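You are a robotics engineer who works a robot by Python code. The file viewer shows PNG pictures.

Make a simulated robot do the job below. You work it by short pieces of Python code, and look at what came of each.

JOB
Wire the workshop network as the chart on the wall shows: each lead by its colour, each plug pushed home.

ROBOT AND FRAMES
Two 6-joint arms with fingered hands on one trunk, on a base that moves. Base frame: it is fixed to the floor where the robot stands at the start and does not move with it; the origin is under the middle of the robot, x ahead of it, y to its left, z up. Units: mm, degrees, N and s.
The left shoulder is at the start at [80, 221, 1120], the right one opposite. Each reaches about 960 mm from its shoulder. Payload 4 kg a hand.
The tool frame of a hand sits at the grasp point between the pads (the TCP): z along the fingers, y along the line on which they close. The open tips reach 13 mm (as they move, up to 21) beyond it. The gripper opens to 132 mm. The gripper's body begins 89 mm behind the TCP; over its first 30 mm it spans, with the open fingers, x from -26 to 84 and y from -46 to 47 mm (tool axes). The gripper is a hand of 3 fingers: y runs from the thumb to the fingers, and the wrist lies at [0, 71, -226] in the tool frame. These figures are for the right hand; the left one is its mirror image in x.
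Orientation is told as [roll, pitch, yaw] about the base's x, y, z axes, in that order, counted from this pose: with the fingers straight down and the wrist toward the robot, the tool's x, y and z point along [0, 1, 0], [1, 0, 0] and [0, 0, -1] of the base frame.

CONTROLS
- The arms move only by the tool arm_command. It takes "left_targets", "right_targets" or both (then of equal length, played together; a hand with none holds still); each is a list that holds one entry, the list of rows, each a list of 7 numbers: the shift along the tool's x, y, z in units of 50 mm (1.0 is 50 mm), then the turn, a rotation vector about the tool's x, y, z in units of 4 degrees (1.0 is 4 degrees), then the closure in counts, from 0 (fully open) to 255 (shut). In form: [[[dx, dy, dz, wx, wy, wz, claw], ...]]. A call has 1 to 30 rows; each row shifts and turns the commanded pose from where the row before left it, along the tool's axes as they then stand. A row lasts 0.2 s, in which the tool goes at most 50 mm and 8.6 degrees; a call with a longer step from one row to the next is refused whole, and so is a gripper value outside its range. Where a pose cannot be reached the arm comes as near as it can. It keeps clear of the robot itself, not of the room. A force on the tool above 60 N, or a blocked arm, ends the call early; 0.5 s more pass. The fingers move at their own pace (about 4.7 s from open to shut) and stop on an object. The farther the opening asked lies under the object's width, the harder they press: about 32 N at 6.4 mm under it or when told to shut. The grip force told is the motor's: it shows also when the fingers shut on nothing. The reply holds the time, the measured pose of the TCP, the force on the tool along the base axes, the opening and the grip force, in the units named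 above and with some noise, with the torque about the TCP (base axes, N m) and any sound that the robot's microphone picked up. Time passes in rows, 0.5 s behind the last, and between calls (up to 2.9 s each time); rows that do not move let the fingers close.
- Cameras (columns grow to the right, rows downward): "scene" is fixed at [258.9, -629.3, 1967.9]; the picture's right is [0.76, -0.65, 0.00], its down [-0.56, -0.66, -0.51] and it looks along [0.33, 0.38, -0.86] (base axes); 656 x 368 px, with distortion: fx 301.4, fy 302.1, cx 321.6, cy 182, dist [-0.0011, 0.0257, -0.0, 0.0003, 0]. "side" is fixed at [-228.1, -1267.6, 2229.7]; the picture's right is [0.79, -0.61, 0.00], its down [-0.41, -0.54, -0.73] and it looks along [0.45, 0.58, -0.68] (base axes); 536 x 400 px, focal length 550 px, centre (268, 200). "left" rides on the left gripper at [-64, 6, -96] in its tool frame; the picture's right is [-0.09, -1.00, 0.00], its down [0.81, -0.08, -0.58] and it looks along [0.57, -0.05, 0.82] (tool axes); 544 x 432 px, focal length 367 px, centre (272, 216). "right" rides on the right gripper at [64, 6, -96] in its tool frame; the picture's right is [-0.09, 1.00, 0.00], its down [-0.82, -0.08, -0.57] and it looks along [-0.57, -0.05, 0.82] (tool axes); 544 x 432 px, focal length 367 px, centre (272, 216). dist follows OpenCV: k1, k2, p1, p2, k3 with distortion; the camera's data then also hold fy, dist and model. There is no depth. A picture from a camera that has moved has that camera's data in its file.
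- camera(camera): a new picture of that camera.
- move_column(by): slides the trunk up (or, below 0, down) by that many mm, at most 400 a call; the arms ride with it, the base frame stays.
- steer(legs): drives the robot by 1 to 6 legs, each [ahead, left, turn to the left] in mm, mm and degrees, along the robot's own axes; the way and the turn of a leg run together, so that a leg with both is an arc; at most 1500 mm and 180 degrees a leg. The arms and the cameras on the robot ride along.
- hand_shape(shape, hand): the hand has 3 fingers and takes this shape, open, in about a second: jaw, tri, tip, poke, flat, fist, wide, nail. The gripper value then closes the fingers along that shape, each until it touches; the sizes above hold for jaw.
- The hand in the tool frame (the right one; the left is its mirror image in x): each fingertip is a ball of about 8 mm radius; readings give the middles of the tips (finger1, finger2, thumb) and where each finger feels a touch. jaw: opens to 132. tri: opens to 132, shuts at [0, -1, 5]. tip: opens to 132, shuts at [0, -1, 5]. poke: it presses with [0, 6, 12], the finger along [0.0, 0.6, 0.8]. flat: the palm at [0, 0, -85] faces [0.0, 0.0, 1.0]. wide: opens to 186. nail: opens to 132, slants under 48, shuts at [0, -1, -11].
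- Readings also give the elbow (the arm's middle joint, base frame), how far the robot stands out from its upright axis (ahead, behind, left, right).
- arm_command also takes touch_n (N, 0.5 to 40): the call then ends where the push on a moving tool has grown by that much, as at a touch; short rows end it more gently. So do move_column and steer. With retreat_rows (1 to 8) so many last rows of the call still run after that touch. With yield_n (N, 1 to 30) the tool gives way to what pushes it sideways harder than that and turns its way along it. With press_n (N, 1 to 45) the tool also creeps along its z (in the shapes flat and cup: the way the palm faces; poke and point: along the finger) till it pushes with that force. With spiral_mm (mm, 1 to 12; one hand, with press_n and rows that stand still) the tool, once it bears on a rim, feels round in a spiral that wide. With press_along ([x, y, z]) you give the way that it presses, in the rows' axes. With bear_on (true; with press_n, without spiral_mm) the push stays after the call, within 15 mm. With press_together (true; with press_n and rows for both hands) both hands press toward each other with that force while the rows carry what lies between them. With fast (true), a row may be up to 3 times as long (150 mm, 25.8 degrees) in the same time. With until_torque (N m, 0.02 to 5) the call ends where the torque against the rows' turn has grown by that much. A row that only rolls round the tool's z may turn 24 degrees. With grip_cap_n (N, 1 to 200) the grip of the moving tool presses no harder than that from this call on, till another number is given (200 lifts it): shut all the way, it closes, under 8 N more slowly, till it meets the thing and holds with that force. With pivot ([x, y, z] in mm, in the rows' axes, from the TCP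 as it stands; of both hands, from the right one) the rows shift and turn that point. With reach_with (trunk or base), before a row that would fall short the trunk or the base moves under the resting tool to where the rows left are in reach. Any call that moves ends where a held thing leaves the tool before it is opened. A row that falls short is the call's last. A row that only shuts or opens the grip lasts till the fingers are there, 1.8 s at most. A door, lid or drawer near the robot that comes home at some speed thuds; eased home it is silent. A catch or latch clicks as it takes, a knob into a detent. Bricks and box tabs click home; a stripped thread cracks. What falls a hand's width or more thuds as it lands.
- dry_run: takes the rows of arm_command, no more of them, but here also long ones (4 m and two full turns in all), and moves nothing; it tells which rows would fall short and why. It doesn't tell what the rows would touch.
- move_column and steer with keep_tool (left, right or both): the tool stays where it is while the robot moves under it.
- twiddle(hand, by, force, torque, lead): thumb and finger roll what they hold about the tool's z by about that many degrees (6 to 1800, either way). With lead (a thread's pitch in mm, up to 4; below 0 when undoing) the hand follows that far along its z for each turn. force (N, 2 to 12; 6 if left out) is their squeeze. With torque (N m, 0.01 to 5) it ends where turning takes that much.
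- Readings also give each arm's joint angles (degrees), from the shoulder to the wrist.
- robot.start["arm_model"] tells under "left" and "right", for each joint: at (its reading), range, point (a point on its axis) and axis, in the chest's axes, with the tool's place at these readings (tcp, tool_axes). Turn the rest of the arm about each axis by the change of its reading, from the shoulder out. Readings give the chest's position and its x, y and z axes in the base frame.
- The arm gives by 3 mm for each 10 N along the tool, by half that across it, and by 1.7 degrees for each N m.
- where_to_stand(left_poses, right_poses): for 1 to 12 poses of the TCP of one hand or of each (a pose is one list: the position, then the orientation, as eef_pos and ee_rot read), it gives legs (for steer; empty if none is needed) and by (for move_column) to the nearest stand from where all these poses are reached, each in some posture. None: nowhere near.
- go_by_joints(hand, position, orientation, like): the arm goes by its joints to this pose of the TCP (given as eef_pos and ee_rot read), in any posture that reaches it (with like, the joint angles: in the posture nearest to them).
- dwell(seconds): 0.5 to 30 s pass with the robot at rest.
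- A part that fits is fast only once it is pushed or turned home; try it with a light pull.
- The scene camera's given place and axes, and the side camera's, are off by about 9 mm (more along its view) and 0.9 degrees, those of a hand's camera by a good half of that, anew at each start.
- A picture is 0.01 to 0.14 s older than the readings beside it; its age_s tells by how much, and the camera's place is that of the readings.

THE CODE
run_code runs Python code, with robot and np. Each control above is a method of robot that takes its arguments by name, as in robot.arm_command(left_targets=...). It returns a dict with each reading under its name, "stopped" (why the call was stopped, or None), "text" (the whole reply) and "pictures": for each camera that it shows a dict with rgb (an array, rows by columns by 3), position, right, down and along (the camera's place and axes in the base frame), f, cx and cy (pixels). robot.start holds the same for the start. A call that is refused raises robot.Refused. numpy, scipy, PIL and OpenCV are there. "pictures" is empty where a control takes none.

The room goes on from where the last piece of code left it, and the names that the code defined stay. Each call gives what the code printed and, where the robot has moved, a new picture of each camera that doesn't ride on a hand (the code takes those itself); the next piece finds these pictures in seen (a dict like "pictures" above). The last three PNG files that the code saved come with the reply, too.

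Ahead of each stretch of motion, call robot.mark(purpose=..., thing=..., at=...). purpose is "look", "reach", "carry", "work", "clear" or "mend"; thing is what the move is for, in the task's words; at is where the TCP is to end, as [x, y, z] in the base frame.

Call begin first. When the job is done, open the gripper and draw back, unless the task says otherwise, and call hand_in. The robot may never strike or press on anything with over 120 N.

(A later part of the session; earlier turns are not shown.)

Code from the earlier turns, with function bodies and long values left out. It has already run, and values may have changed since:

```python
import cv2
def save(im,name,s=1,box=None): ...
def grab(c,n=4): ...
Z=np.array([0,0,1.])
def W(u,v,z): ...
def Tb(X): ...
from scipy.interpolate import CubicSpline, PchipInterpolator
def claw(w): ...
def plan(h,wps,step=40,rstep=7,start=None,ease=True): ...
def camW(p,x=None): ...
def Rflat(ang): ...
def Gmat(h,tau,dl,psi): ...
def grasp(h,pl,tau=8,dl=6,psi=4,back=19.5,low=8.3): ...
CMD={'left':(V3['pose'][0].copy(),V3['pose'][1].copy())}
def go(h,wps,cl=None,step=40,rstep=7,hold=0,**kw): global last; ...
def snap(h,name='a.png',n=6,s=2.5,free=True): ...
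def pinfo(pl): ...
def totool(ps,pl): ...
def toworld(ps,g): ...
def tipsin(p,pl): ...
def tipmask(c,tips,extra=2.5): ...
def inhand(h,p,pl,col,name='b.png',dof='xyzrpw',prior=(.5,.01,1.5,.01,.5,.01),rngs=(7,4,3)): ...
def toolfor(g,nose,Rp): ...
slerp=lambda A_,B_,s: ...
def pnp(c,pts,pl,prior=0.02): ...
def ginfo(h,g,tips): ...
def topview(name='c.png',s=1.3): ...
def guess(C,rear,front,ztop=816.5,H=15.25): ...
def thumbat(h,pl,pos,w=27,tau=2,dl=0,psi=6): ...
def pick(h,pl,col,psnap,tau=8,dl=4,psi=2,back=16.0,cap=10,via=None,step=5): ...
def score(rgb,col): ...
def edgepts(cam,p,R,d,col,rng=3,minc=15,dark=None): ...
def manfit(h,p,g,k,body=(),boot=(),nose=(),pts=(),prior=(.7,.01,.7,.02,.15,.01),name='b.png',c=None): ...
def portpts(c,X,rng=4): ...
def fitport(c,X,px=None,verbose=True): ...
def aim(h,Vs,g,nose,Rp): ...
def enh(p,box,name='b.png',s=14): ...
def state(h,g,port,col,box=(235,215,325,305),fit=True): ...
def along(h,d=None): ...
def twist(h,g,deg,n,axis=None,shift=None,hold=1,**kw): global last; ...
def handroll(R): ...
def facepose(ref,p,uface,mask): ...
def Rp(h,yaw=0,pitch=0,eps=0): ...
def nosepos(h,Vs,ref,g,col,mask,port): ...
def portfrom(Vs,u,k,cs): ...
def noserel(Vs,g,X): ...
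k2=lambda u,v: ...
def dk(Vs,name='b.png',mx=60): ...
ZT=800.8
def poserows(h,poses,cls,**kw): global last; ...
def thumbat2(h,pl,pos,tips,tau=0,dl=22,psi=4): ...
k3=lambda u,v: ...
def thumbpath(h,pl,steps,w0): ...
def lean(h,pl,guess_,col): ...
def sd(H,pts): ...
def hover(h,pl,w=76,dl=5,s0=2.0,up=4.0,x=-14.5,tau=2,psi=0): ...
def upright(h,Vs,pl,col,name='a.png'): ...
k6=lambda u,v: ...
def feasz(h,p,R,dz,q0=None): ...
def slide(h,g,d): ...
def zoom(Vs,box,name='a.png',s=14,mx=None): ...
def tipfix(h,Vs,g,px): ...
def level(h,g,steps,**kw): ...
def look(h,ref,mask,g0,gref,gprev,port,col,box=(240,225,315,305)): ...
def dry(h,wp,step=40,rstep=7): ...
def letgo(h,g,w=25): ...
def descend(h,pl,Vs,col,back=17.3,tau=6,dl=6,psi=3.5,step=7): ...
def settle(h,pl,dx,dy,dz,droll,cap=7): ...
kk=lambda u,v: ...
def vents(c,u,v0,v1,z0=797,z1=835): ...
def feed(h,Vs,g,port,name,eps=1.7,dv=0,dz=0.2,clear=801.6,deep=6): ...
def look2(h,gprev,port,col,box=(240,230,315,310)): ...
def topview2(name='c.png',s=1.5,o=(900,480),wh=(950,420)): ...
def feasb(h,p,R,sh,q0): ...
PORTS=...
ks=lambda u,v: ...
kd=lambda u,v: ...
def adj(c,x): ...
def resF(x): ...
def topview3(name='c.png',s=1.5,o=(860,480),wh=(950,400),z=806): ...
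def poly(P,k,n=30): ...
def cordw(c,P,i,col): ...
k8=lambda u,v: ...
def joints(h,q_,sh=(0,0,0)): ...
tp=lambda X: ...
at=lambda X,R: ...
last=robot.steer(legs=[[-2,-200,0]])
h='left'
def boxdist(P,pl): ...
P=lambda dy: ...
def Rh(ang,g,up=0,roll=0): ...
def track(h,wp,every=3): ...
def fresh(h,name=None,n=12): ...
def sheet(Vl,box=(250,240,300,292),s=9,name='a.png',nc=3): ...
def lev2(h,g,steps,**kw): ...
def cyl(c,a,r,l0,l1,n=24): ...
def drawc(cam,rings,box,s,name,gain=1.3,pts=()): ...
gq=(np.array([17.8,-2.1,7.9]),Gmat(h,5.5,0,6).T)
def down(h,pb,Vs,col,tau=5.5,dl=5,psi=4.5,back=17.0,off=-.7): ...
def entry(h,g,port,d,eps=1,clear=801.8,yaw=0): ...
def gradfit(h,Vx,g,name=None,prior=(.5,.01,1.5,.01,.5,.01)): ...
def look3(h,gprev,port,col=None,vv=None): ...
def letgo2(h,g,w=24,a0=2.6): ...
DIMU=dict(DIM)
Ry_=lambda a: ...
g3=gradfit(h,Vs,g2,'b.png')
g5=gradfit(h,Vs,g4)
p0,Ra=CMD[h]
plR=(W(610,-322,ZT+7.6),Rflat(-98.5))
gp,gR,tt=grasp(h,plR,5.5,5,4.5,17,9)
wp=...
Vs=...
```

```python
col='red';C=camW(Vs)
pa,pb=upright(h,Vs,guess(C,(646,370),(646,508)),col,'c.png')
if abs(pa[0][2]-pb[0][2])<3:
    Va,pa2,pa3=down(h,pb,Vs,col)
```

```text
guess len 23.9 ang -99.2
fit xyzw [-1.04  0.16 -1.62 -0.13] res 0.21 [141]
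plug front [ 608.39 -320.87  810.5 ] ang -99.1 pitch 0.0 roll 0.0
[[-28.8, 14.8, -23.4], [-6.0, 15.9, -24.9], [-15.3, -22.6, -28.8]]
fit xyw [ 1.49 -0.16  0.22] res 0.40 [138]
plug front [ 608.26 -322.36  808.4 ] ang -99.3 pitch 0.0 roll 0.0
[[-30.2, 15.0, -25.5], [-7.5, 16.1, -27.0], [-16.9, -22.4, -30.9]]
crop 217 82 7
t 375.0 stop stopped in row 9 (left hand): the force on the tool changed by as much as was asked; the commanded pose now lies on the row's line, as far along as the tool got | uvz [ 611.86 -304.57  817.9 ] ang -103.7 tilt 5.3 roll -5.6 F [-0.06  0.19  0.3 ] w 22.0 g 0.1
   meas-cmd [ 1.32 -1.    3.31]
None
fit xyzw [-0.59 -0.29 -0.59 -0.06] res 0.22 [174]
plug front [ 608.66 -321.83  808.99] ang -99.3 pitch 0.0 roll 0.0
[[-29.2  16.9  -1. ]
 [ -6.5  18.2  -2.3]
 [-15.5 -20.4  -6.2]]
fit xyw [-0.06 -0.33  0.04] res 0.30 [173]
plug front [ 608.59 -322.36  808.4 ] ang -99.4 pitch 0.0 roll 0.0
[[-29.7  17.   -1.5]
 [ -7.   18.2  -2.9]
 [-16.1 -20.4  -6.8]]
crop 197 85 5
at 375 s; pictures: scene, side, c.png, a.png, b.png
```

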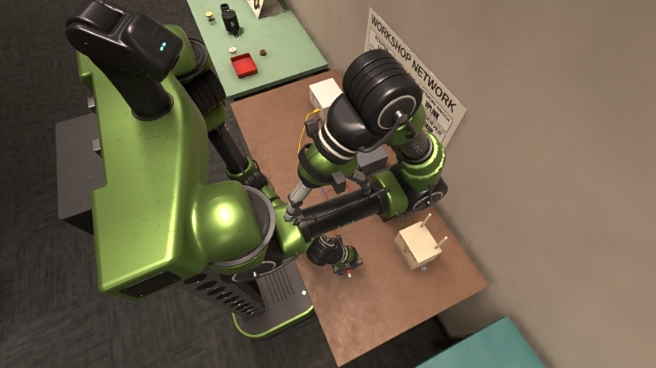

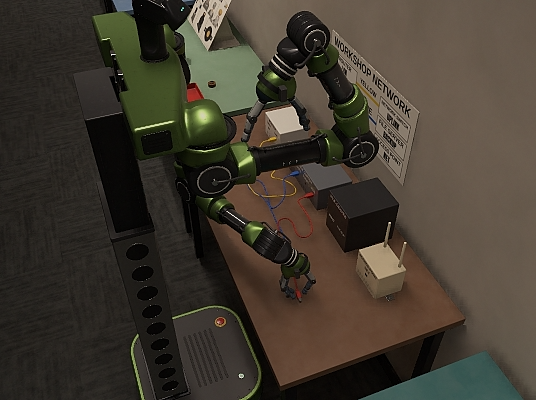

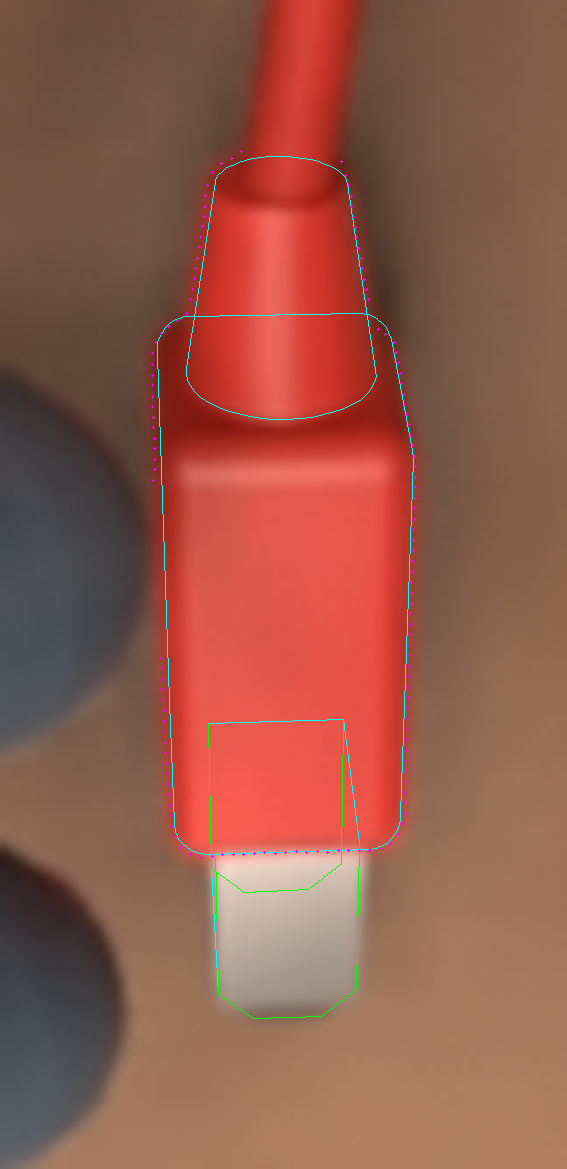

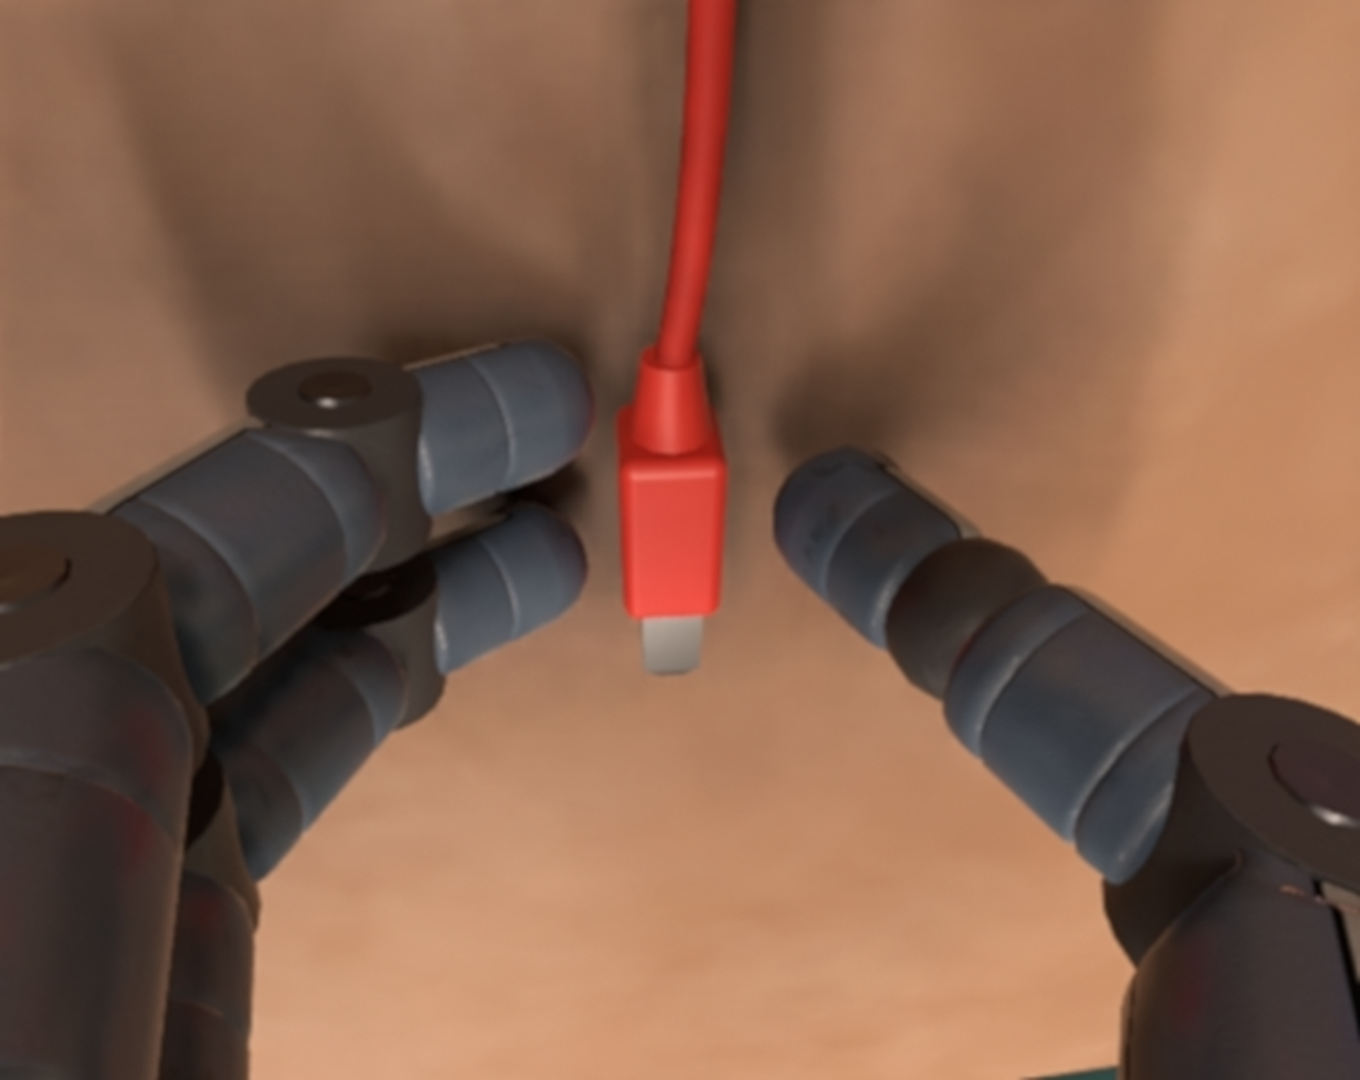

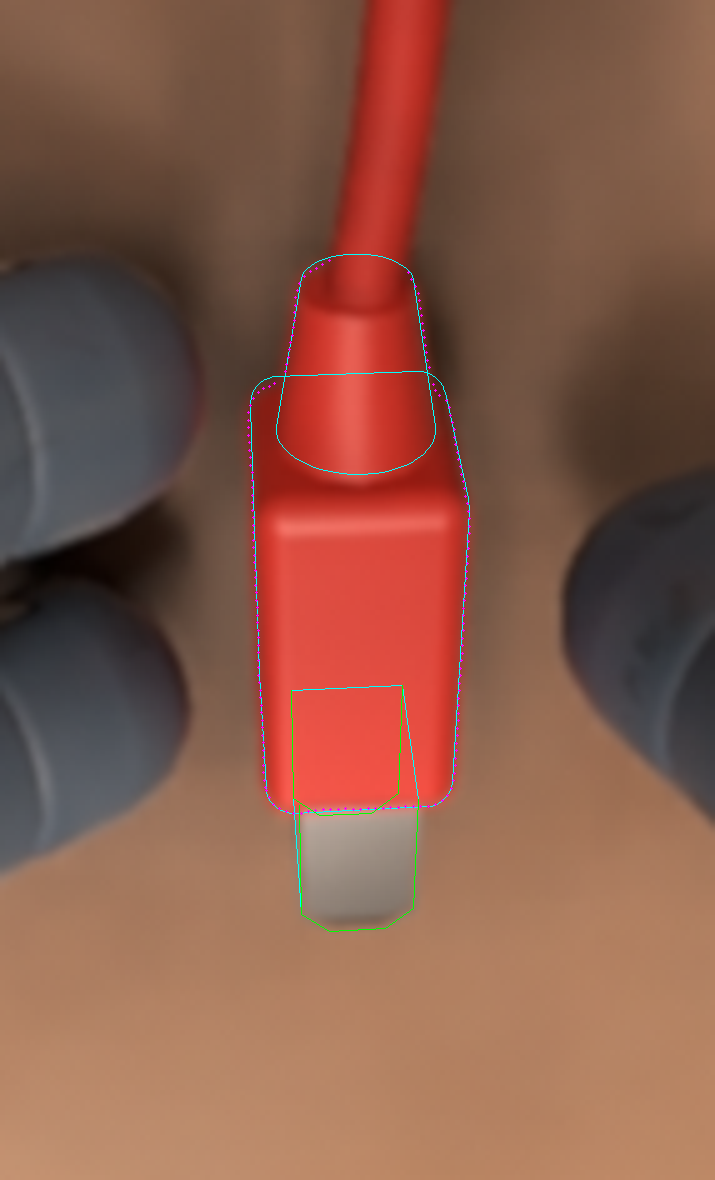

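```python
Va=settle(h,pa2,-1.8,0,1.1,-1.3,cap=5)
gR2=inhand(h,Va,totool(Va['pose'],pa2),col);save(Va['rgb'],'a.png',2)
print(np.array(gq[0]),g3[0])
```

```text
t 376.7 stop None | uvz [ 611.62 -302.66  816.1 ] ang -104.2 tilt 5.6 roll -4.6 F [-0.41 -0.74  1.6 ] w 9.0 g 5.0
   meas-cmd [-0.07  0.15 -0.21]
[[-12.2, 12.6, 4.2], [11.9, 11.8, 6.4], [0.1, -13.4, 3.6]] [[-12.9, 7.2, 6.1], [11.2, 6.0, 6.1], [0.6, -5.4, 4.6]]
fit xyzrpw [-0.48 -1.09  0.03  2.48 -0.46 -2.8 ] res 0.16 [80]
in hand: front [17.95 -2.29  9.3 ] psi,tau,delta [7.38 6.39 2.13] 
tips in plug frame [[-32.2, 11.0, -1.2], [-8.0, 13.3, -1.7], [-16.9, -13.2, -4.1]]
crop 227 121 7
[17.8 -2.1  7.9] [18.13 -2.54  7.53]
at 377 s; pictures: scene, side, b.png, a.png
```

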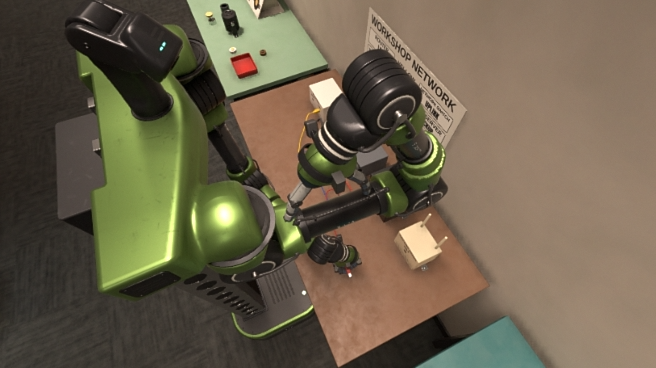

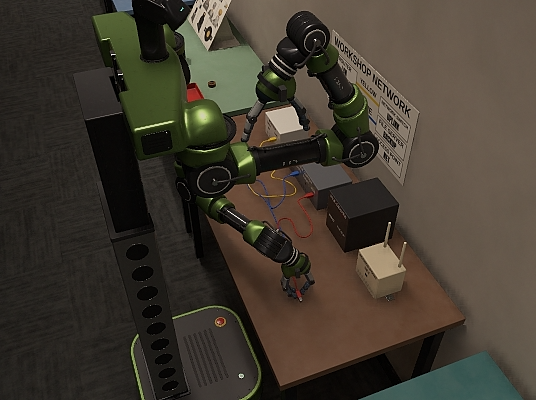

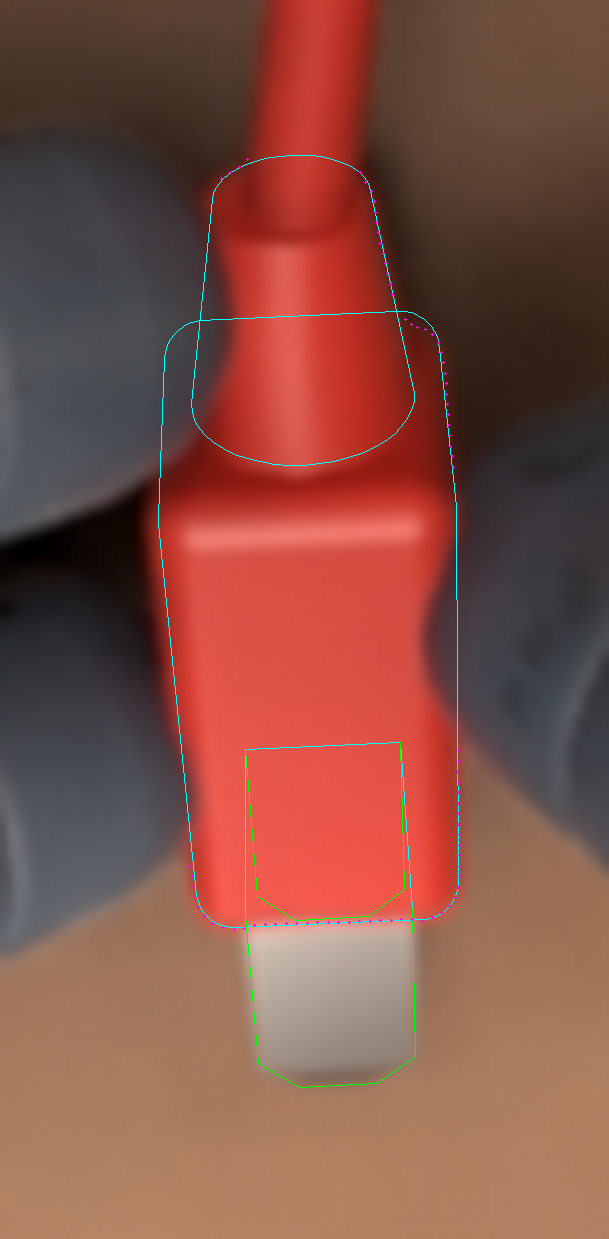

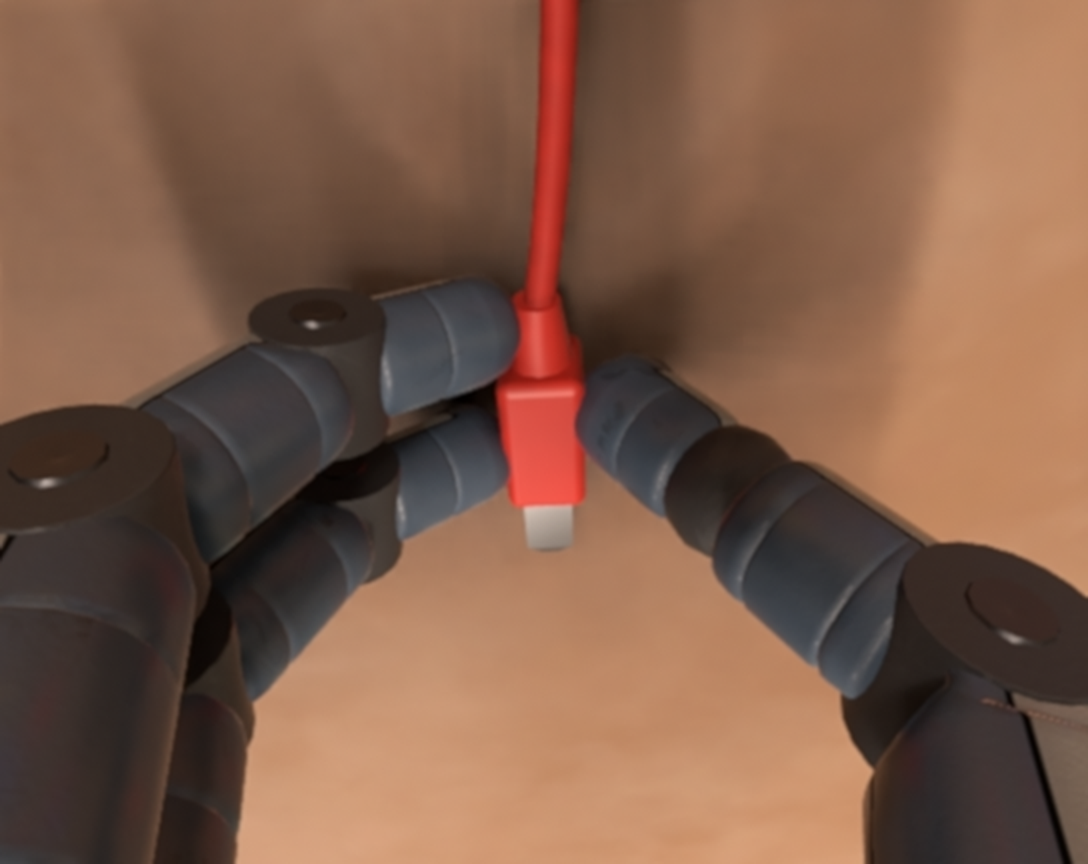

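```python
import time
from scipy.interpolate import CubicSpline
def resamp(P,l=15):
    P=np.array(P,float);s=np.r_[0,np.cumsum(np.linalg.norm(np.diff(P,axis=0),axis=1))];D=CubicSpline(s,P)(np.linspace(0,s[-1],2000))
    s=np.r_[0,np.cumsum(np.linalg.norm(np.diff(D,axis=0),axis=1))];n=int(round(s[-1]/l));t=np.linspace(0,s[-1],n+1)
    return np.stack([np.interp(t,s,D[:,k]) for k in range(3)],1),s[-1]
def ropesim(X0,dA,endpos,enddir,Tt,Lg=26,mu=.8,dt=5e-4,zf=ZT+1.9,rec=200):
    l=np.linalg.norm(np.diff(X0,axis=0),axis=1).mean()
    X=np.vstack([X0[0]+dA*l,X0,X0[-1]+enddir(0)*l]);Vv_=np.zeros_like(X);kb=9810*Lg**3/l**4;ks=2e6;out=[];ten=[]
    ts=np.arange(0,Tt,dt);EP=endpos(ts);ED=enddir(ts)
    for i,t in enumerate(ts):
        e=np.diff(X,axis=0);n=np.sqrt((e*e).sum(1));f=(ks*(n-l)/n)[:,None]*e;F=np.zeros_like(X);F[:-1]+=f;F[1:]-=f
        Y=X+0.01*Vv_;c=Y[:-2]-2*Y[1:-1]+Y[2:];F[:-2]-=kb*c;F[1:-1]+=2*kb*c;F[2:]-=kb*c;F[:,2]-=9810
        Vv_=(Vv_+dt*F)*(1-3*dt)
        pen=np.maximum(0,(zf-X[:,2])/dt-Vv_[:,2]);Vv_[:,2]+=pen;vt=np.hypot(Vv_[:,0],Vv_[:,1])+1e-9;Vv_[:,:2]*=np.maximum(0,1-mu*pen/vt)[:,None]
        Vv_[:2]=0;Vv_[-2]=(EP[i]-X[-2])/dt;Vv_[-1]=(EP[i]+ED[i]*l-X[-1])/dt;X=X+dt*Vv_
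        if i%rec==0: out.append(X[1:-1].copy());ten.append(ks*(n[2]-l)/9810*l)
    return np.array(out),np.array(ten)
def simcarry(X0,g,wp,step=35,start=None,**kw):
    rows,PP,RR=plan(h,wp,step,7,start=start or CMD[h]);B=np.array([Tb(p+R@(g[0]-35.9*g[1][:,0])) for p,R in zip(PP,RR)]);D=np.array([Tb(R@g[1][:,0]) for R in RR])
    t=.3+.2*np.arange(len(B));X0=X0.copy();X0[-6:]+=np.linspace(0,1,6)[:,None]*(B[0]-X0[-1]);X0[:,2]=np.maximum(X0[:,2],ZT+1.9)
    fB=PchipInterpolator(t,B);fD=PchipInterpolator(t,D)
    return ropesim(X0,np.array([1.,0,0]),lambda s:fB(np.clip(s,t[0],t[-1])),lambda s:fD(np.clip(s,t[0],t[-1])),t[-1]+.6,**kw)+(B,)
def drawsim(O,B,ob=((659,-95),)):
    im=np.full((330,800,3),255,np.uint8);f=lambda P:np.stack([(200-P[:,1]),(850-P[:,0])],1).astype(np.int32)
    for X in O[::4]: cv2.polylines(im,[f(X)],False,(255,200,200),1)
    cv2.polylines(im,[f(O[-1])],False,(220,0,0),2);cv2.polylines(im,[f(B)],False,(0,160,0),1)
    cv2.polylines(im,[f(np.array([[663,-72],[655,-121]]))],False,(0,0,255),12)
    for v_ in (-158,-344):
        for a,b in (((765,v_+38),(812,v_+62)),((750,v_+95),(810,v_+150))): cv2.rectangle(im,tuple(map(int,f(np.array([a]))[0])),tuple(map(int,f(np.array([b]))[0])),(90,90,90),1)
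    return im
def clearP(O,a=np.array([663,-72.]),b=np.array([655,-121.])):
    m=99
    for X in O:
        D=resamp(X,3)[0];t=((D[:,:2]-a)@(b-a)/((b-a)@(b-a))).clip(0,1);d=np.linalg.norm(D[:,:2]-a-t[:,None]*(b-a),axis=1)
        m=min(m,np.maximum(d-8,D[:,2]-818).min())
    return round(m,1),round(d.min(),1)
Xr,Lr=resamp([(794.7,66,849.65),(778,63,842),(772,45,818),(780,15,804),(781,-27,803),(770,-67,803),(740,-89,803),(715,-77,803),(713,-47,803),(718,-7,803),(708,20,803),(690,27,803),(672,13,803),(657,-27,803),(637,-107,803),(627,-187,803),(620,-253,804),(614,-287,808)]);print(Lr)
NET=PORTS['NET'];pit,pE,RE=entry(h,gR2,NET+[0,0,2],-9,eps=1.2,clear=803);print(pit,Tb(pE))
g=gR2;p0,Ra=CMD[h]
cands={
'a':[(W(620,-270,880),Rh(-95,g,10)),(W(680,-215,1030),Rh(-80,g,35)),(W(735,-300,1040),Rh(-65,g,30)),(W(745,-385,950),Rh(-30,g,12,-20)),(W(772,-350,882),Rh(-3,g,-2,-55)),(pE,RE)],
'b':[(W(620,-270,880),Rh(-95,g,10)),(W(670,-215,1040),Rh(-85,g,35)),(W(700,-320,1080),Rh(-75,g,35)),(W(700,-450,960),Rh(-45,g,15,-10)),(W(740,-420,900),Rh(-15,g,5,-30)),(W(772,-355,878),Rh(-1,g,-2,-58)),(pE,RE)],
'c':[(W(625,-300,880),Rh(-95,g,10)),(W(700,-300,1000),Rh(-65,g,25)),(W(750,-340,950),Rh(-30,g,12,-20)),(W(775,-338,882),Rh(-3,g,-2,-55)),(pE,RE)]}
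ims=[]
for k,wp in cands.items():
    t0=time.time();O,ten,B=simcarry(Xr,g,wp);print(k,len(B),clearP(O),'tension(mm of cord) %.0f'%ten.max(),'maxdist %.0f'%np.linalg.norm(B-Xr[0],axis=1).max(),time.time()-t0);ims.append(drawsim(O,B))
save(np.vstack(ims),'a.png',1.3)
```

```text
688.353430783065
7.75 [ 789.99 -337.35  856.3 ]
a 31 (np.float64(-7.8), np.float64(16.4)) tension(mm of cord) 10 maxdist 459 0.614476203918457
b 33 (np.float64(-7.6), np.float64(17.8)) tension(mm of cord) 10 maxdist 527 0.6258022785186768
c 25 (np.float64(-8.0), np.float64(7.4)) tension(mm of cord) 10 maxdist 415 0.49570536613464355
at 377 s; pictures: a.png
```

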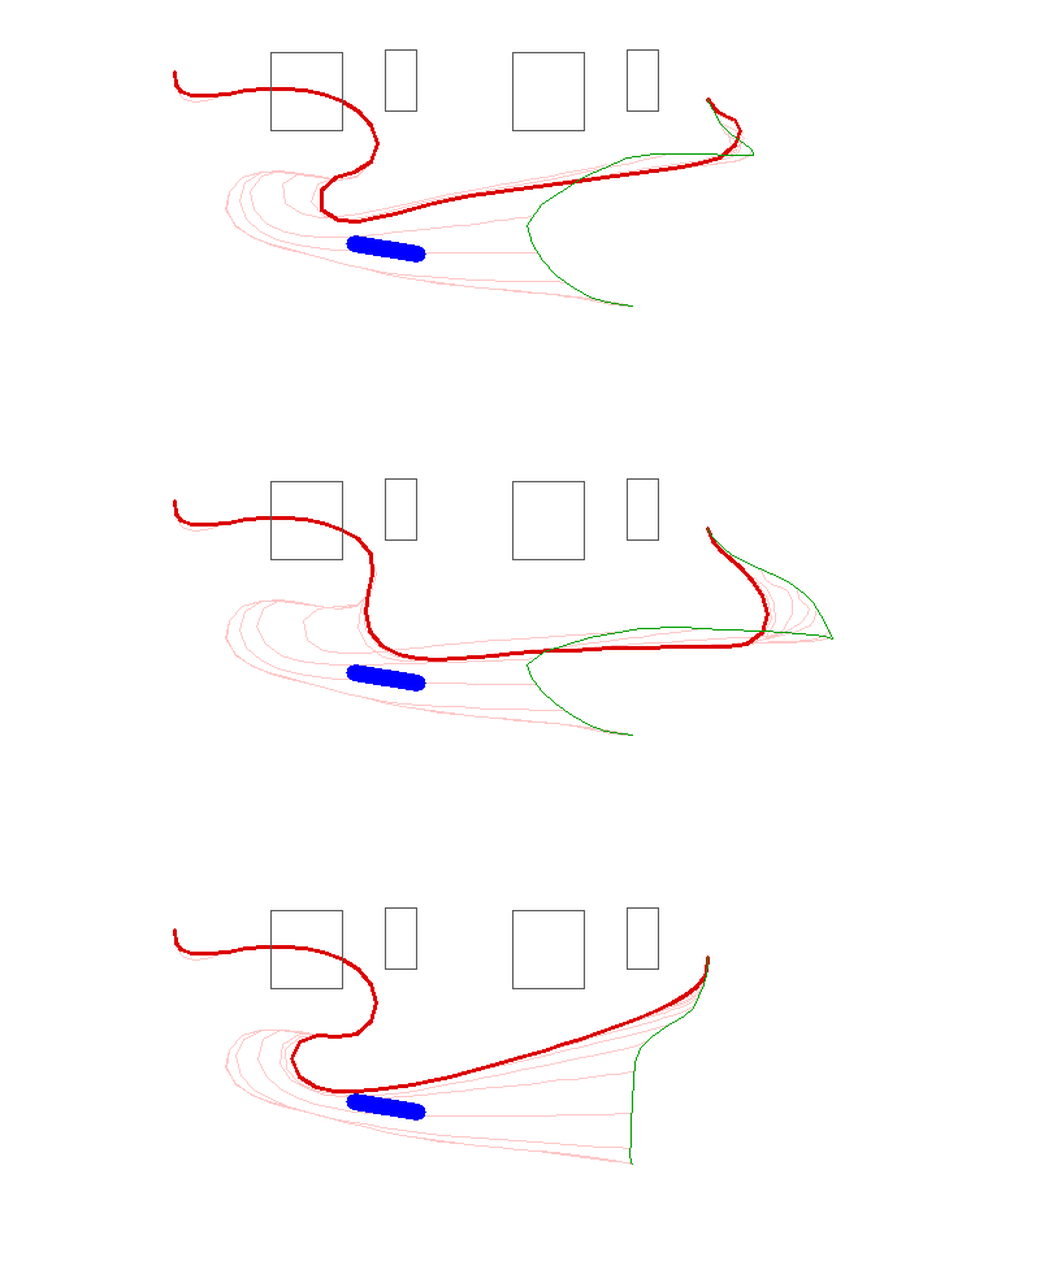

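```python
def tail(v1=-400,u1=735): return [(W(u1,v1+55,985),Rh(-55,g,22,-8)),(W(u1+8,v1,915),Rh(-22,g,6,-28)),(W(772,-355,878),Rh(-1,g,-3,-58)),(pE,RE)]
cands={
'd':[(W(618,-275,870),Rh(-96,g,10)),(W(650,-150,1030),Rh(-90,g,38)),(W(730,-140,1110),Rh(-80,g,45)),(W(775,-230,1085),Rh(-70,g,38))]+tail(-400,750),
'e':[(W(618,-275,870),Rh(-96,g,10)),(W(650,-130,1030),Rh(-90,g,40)),(W(760,-110,1080),Rh(-75,g,45)),(W(800,-220,1090),Rh(-65,g,38))]+tail(-400,750),
'f':[(W(618,-275,870),Rh(-96,g,10)),(W(645,-170,1050),Rh(-90,g,38)),(W(720,-160,1170),Rh(-80,g,55)),(W(760,-240,1120),Rh(-70,g,42))]+tail(-420,735),
'g':[(W(618,-275,870),Rh(-96,g,10)),(W(645,-150,1040),Rh(-90,g,38)),(W(720,-120,1140),Rh(-80,g,52)),(W(790,-200,1140),Rh(-70,g,48))]+tail(-420,740)}
ims=[]
for k,wp in cands.items():
    for Lg,mu in ((26,.8),(33,.5)):
        O,ten,B=simcarry(Xr,g,wp,Lg=Lg,mu=mu);print(k,len(B),clearP(O),'maxdist %.0f'%np.linalg.norm(B-Xr[0],axis=1).max());ims.append(drawsim(O,B)[:270,80:720])
save(np.vstack([np.hstack(ims[i:i+2]) for i in range(0,len(ims),2)]),'a.png',1.1)
```

```text
d 37 (np.float64(2.8), np.float64(32.4)) maxdist 469
d 37 (np.float64(-0.7), np.float64(8.1)) maxdist 469
e 39 (np.float64(1.9), np.float64(42.1)) maxdist 469
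e 39 (np.float64(4.2), np.float64(19.5)) maxdist 469
f 40 (np.float64(-0.7), np.float64(17.5)) maxdist 491
f 40 (np.float64(-7.7), np.float64(10.4)) maxdist 491
g 40 (np.float64(4.8), np.float64(48.3)) maxdist 490
g 40 (np.float64(5.2), np.float64(32.7)) maxdist 490
at 377 s; pictures: a.png
```

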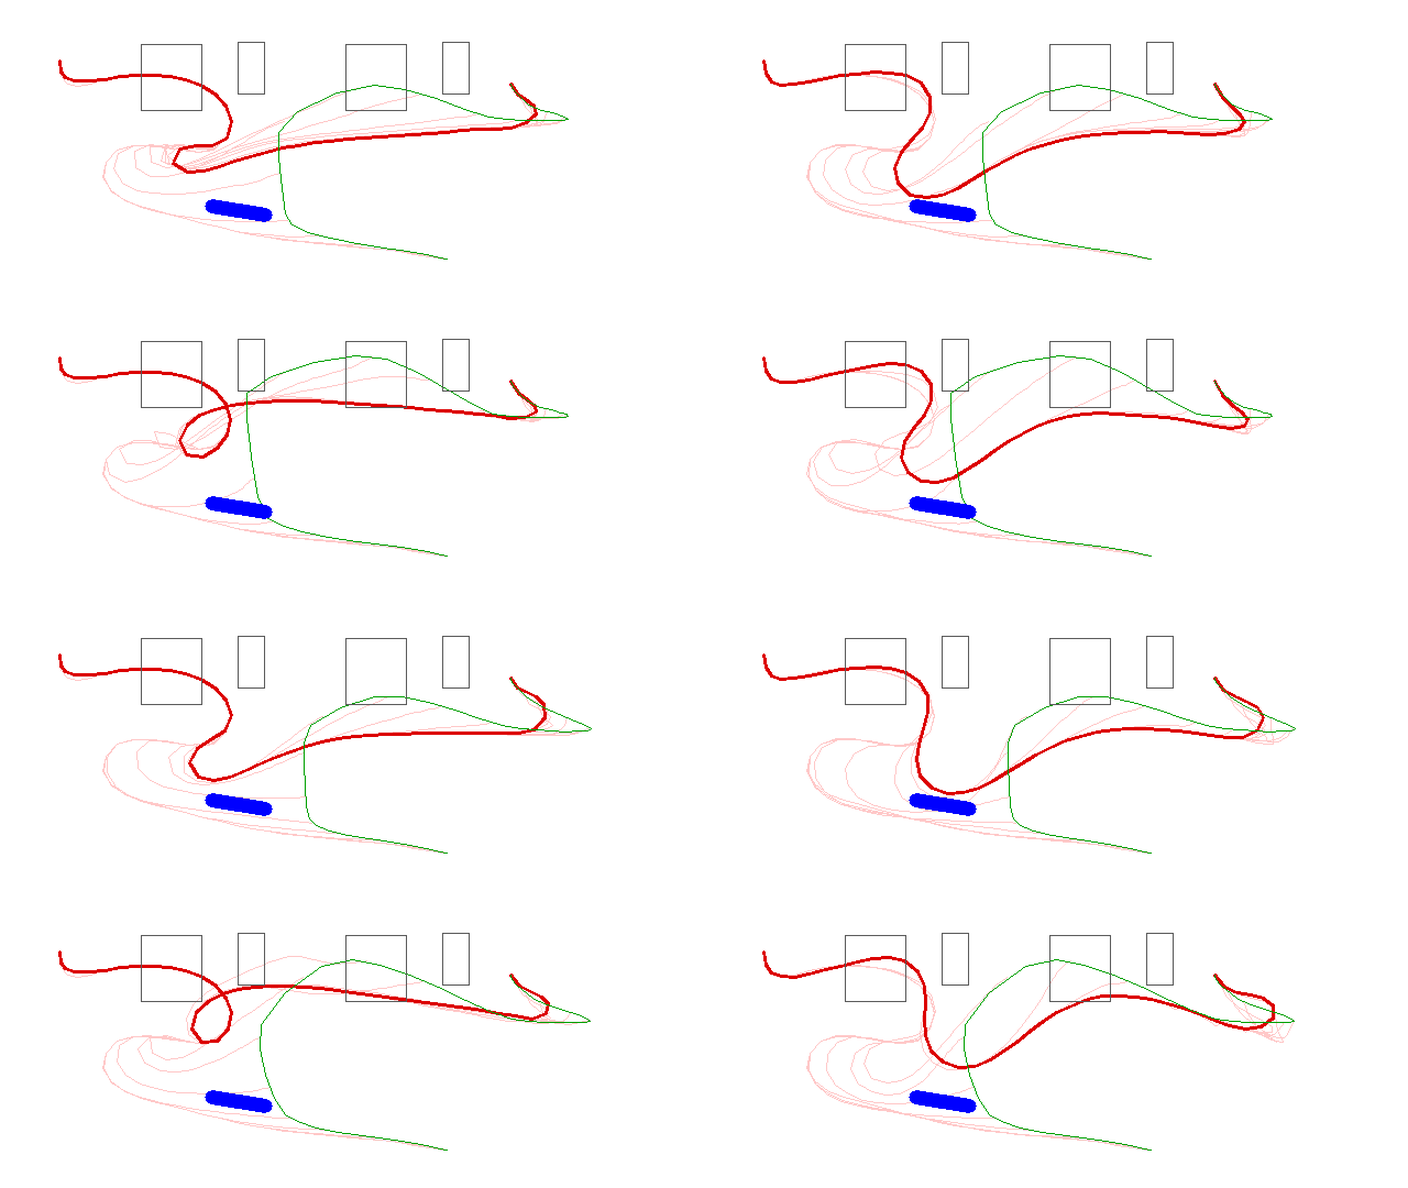

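```python
head=[(W(618,-275,870),Rh(-96,g,10)),(W(650,-140,1025),Rh(-90,g,36)),(W(740,-125,1095),Rh(-80,g,45)),(W(785,-230,1080),Rh(-75,g,38))]
def tail2(v1,u1,z1=925): return [(W(u1+12,v1+120,1000),Rh(-65,g,24,-4)),(W(u1,v1,z1),Rh(-40,g,10,-15)),(W(u1+5,-420,895),Rh(-14,g,2,-36)),(W(774,-355,876),Rh(-1,g,-3,-60)),(pE,RE)]
cands={'h':head+tail2(-500,740),'i':head+tail2(-530,735),'j':head+tail2(-555,725),'k':head+tail2(-470,750)}
ims=[]
for k,wp in cands.items():
    for Lg,mu in ((26,.8),(33,.5)):
        O,ten,B=simcarry(Xr,g,wp,Lg=Lg,mu=mu);print(k,len(B),clearP(O),'maxdist %.0f'%np.linalg.norm(B-Xr[0],axis=1).max());ims.append(drawsim(O,B)[:270,100:780])
save(np.vstack([np.hstack(ims[i:i+2]) for i in range(0,len(ims),2)]),'a.png',1.05)
dry(h,head);track(h,cands['i'],4);print([j['range'] for j in robot.start['arm_model']['left']['joints']] if 'joints' in robot.start['arm_model']['left'] else robot.start['arm_model']['left'].keys())
```

```text
h 41 (np.float64(2.4), np.float64(37.5)) maxdist 565
h 41 (np.float64(4.4), np.float64(43.3)) maxdist 565
i 41 (np.float64(1.7), np.float64(56.3)) maxdist 595
i 41 (np.float64(4.3), np.float64(65.7)) maxdist 595
j 42 (np.float64(1.9), np.float64(75.5)) maxdist 621
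j 42 (np.float64(4.5), np.float64(80.7)) maxdist 621
k 40 (np.float64(2.3), np.float64(27.7)) maxdist 534
k 40 (np.float64(4.1), np.float64(27.1)) maxdist 534
14 every row is in reach
0 [ 612. -303.  816.] [ -67.    9.    0.   85.  -35.  -65. -118.] 0.0
4 [ 622. -255.  896.] [ -57.   -2.    0.  110.  -19.  -63. -126.] 0.0
8 [ 636. -169.  981.] [ -39.  -14.    0.  130.    1.  -60. -137.] 0.0
12 [ 683. -131. 1063.] [ -24.  -11.    0.  137.   15.  -64. -139.] 0.0
16 [ 765. -152. 1092.] [ -25.    0.    0.  130.    7.  -65. -129.] 0.0
20 [ 781. -269. 1069.] [ -43.   13.    0.  113.  -16.  -70. -114.] 0.0
24 [ 755. -371. 1021.] [ -55.   23.    0.   94.  -31.  -74. -101.] 0.0
28 [ 739. -482.  962.] [-63.  45.   0.  51. -37. -76. -78.] 0.0
30 [ 735. -526.  932.] [-64.  58.   0.  25. -34. -75. -64.] 0.096
31 [ 735. -529.  922.] [-64.  57.   0.  25. -30. -77. -61.] 0.128
32 [ 735. -515.  915.] [-63.  57.   0.  25. -27. -78. -57.] 0.1
33 [ 736. -490.  909.] [-61.  56.   0.  25. -24. -77. -54.] 0.027
36 [ 741. -413.  893.] [-53.  36.   0.  57. -10. -87. -52.] 0.0
40 [ 775. -354.  875.] [-41.  22.   0.  69.  11. -74. -51.] 0.0
44 [ 789. -338.  858.] [-33.  20.   0.  56.  42. -53. -70.] 0.0
45 [ 790. -337.  856.] [-33.  21.   0.  52.  48. -51. -75.] 0.0
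dict_keys(['at', 'range', 'point', 'axis', 'slides', 'tcp', 'tool_axes'])
at 377 s; pictures: scene, side, a.png
```

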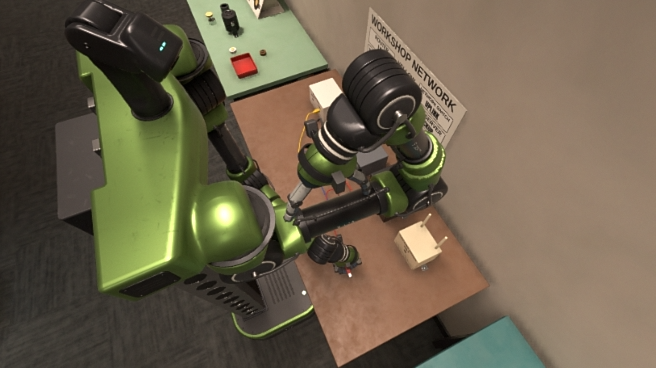

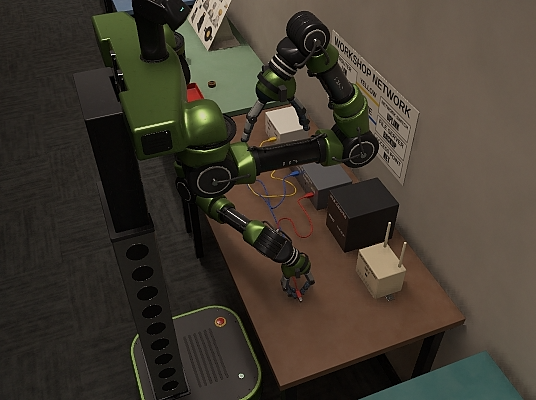

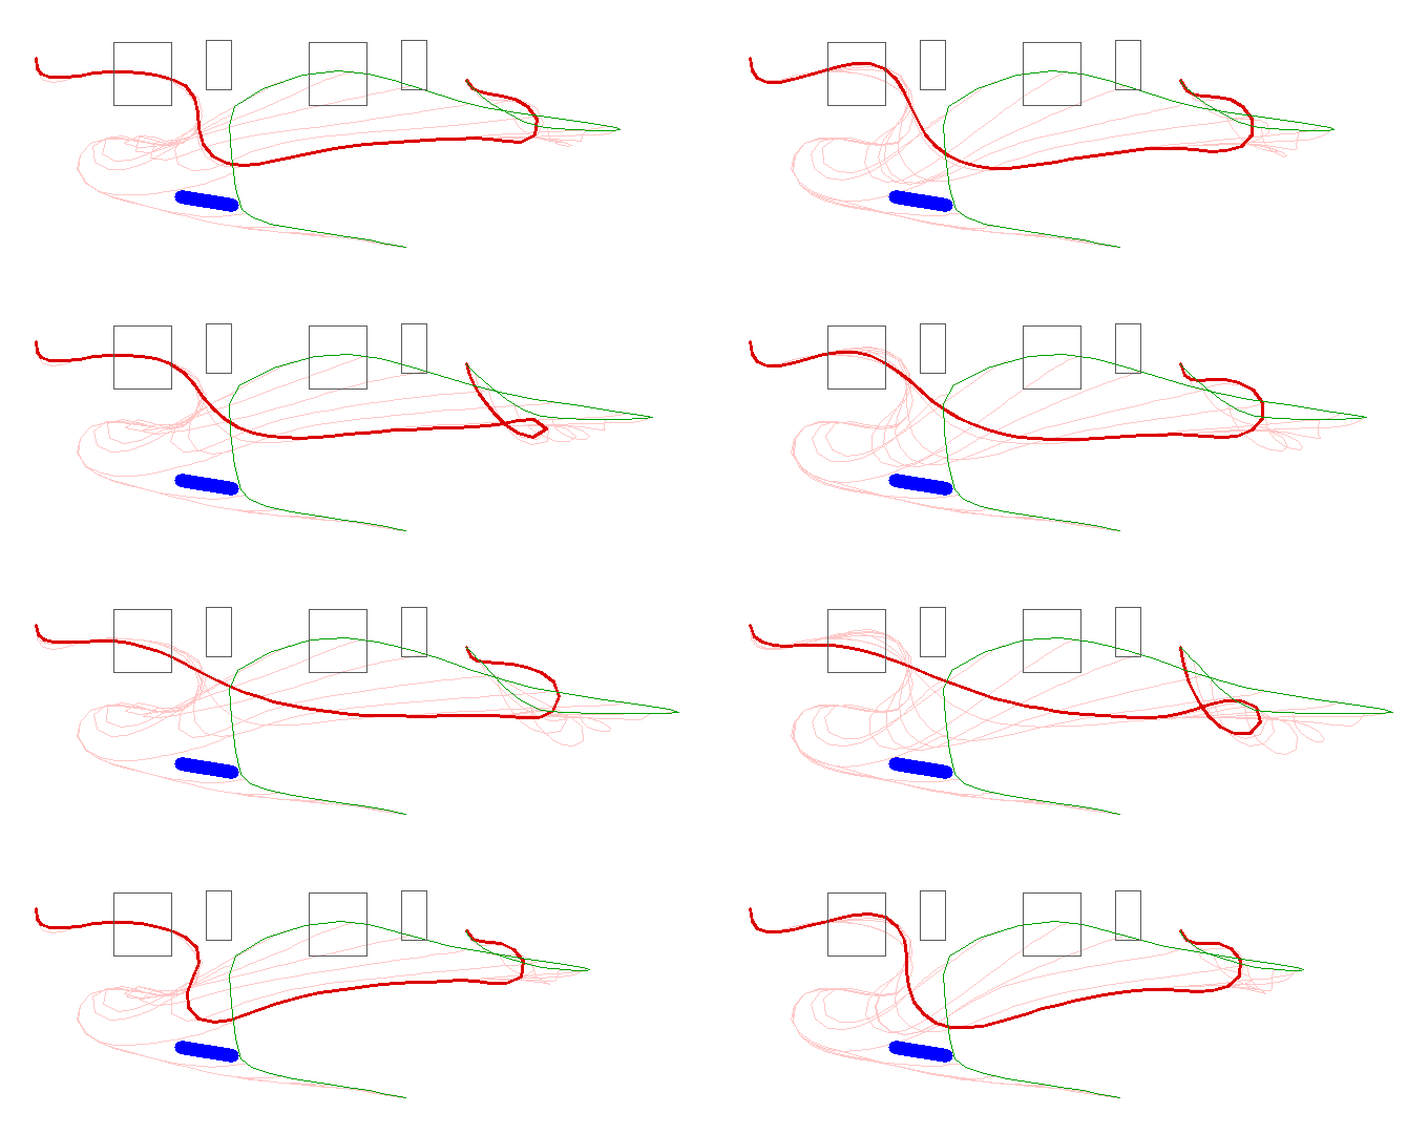

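```python
robot.mark(purpose='carry',thing='red plug to ACCESS POINT NET, its lead lifted over the blue plug',at=pE.tolist())
wp=head+[(W(755,-380,1000),Rh(-67,g,27,-4))]
if dry(h,wp,35):
    st0=CMD[h];go(h,wp,step=35,grip_cap_n=8);Vs=snap(h,'a.png',s=1.5);topview3()
    p=grab('side',8);save((p['rgb'][130:330,210:450]*1.6).clip(0,255),'b.png',5)
```

```text
21 every row is in reach
t 381.5 stop None | uvz [ 755.73 -380.03 1000.5 ] ang -75.8 tilt 33.8 roll -1.6 F [ 0.12 -0.07 -0.7 ] w 8.1 g 8.1
   meas-cmd [0.87 0.35 0.42] [-0.1  -0.04 -0.46]
at 382 s; pictures: scene, side, a.png, c.png, b.png
```

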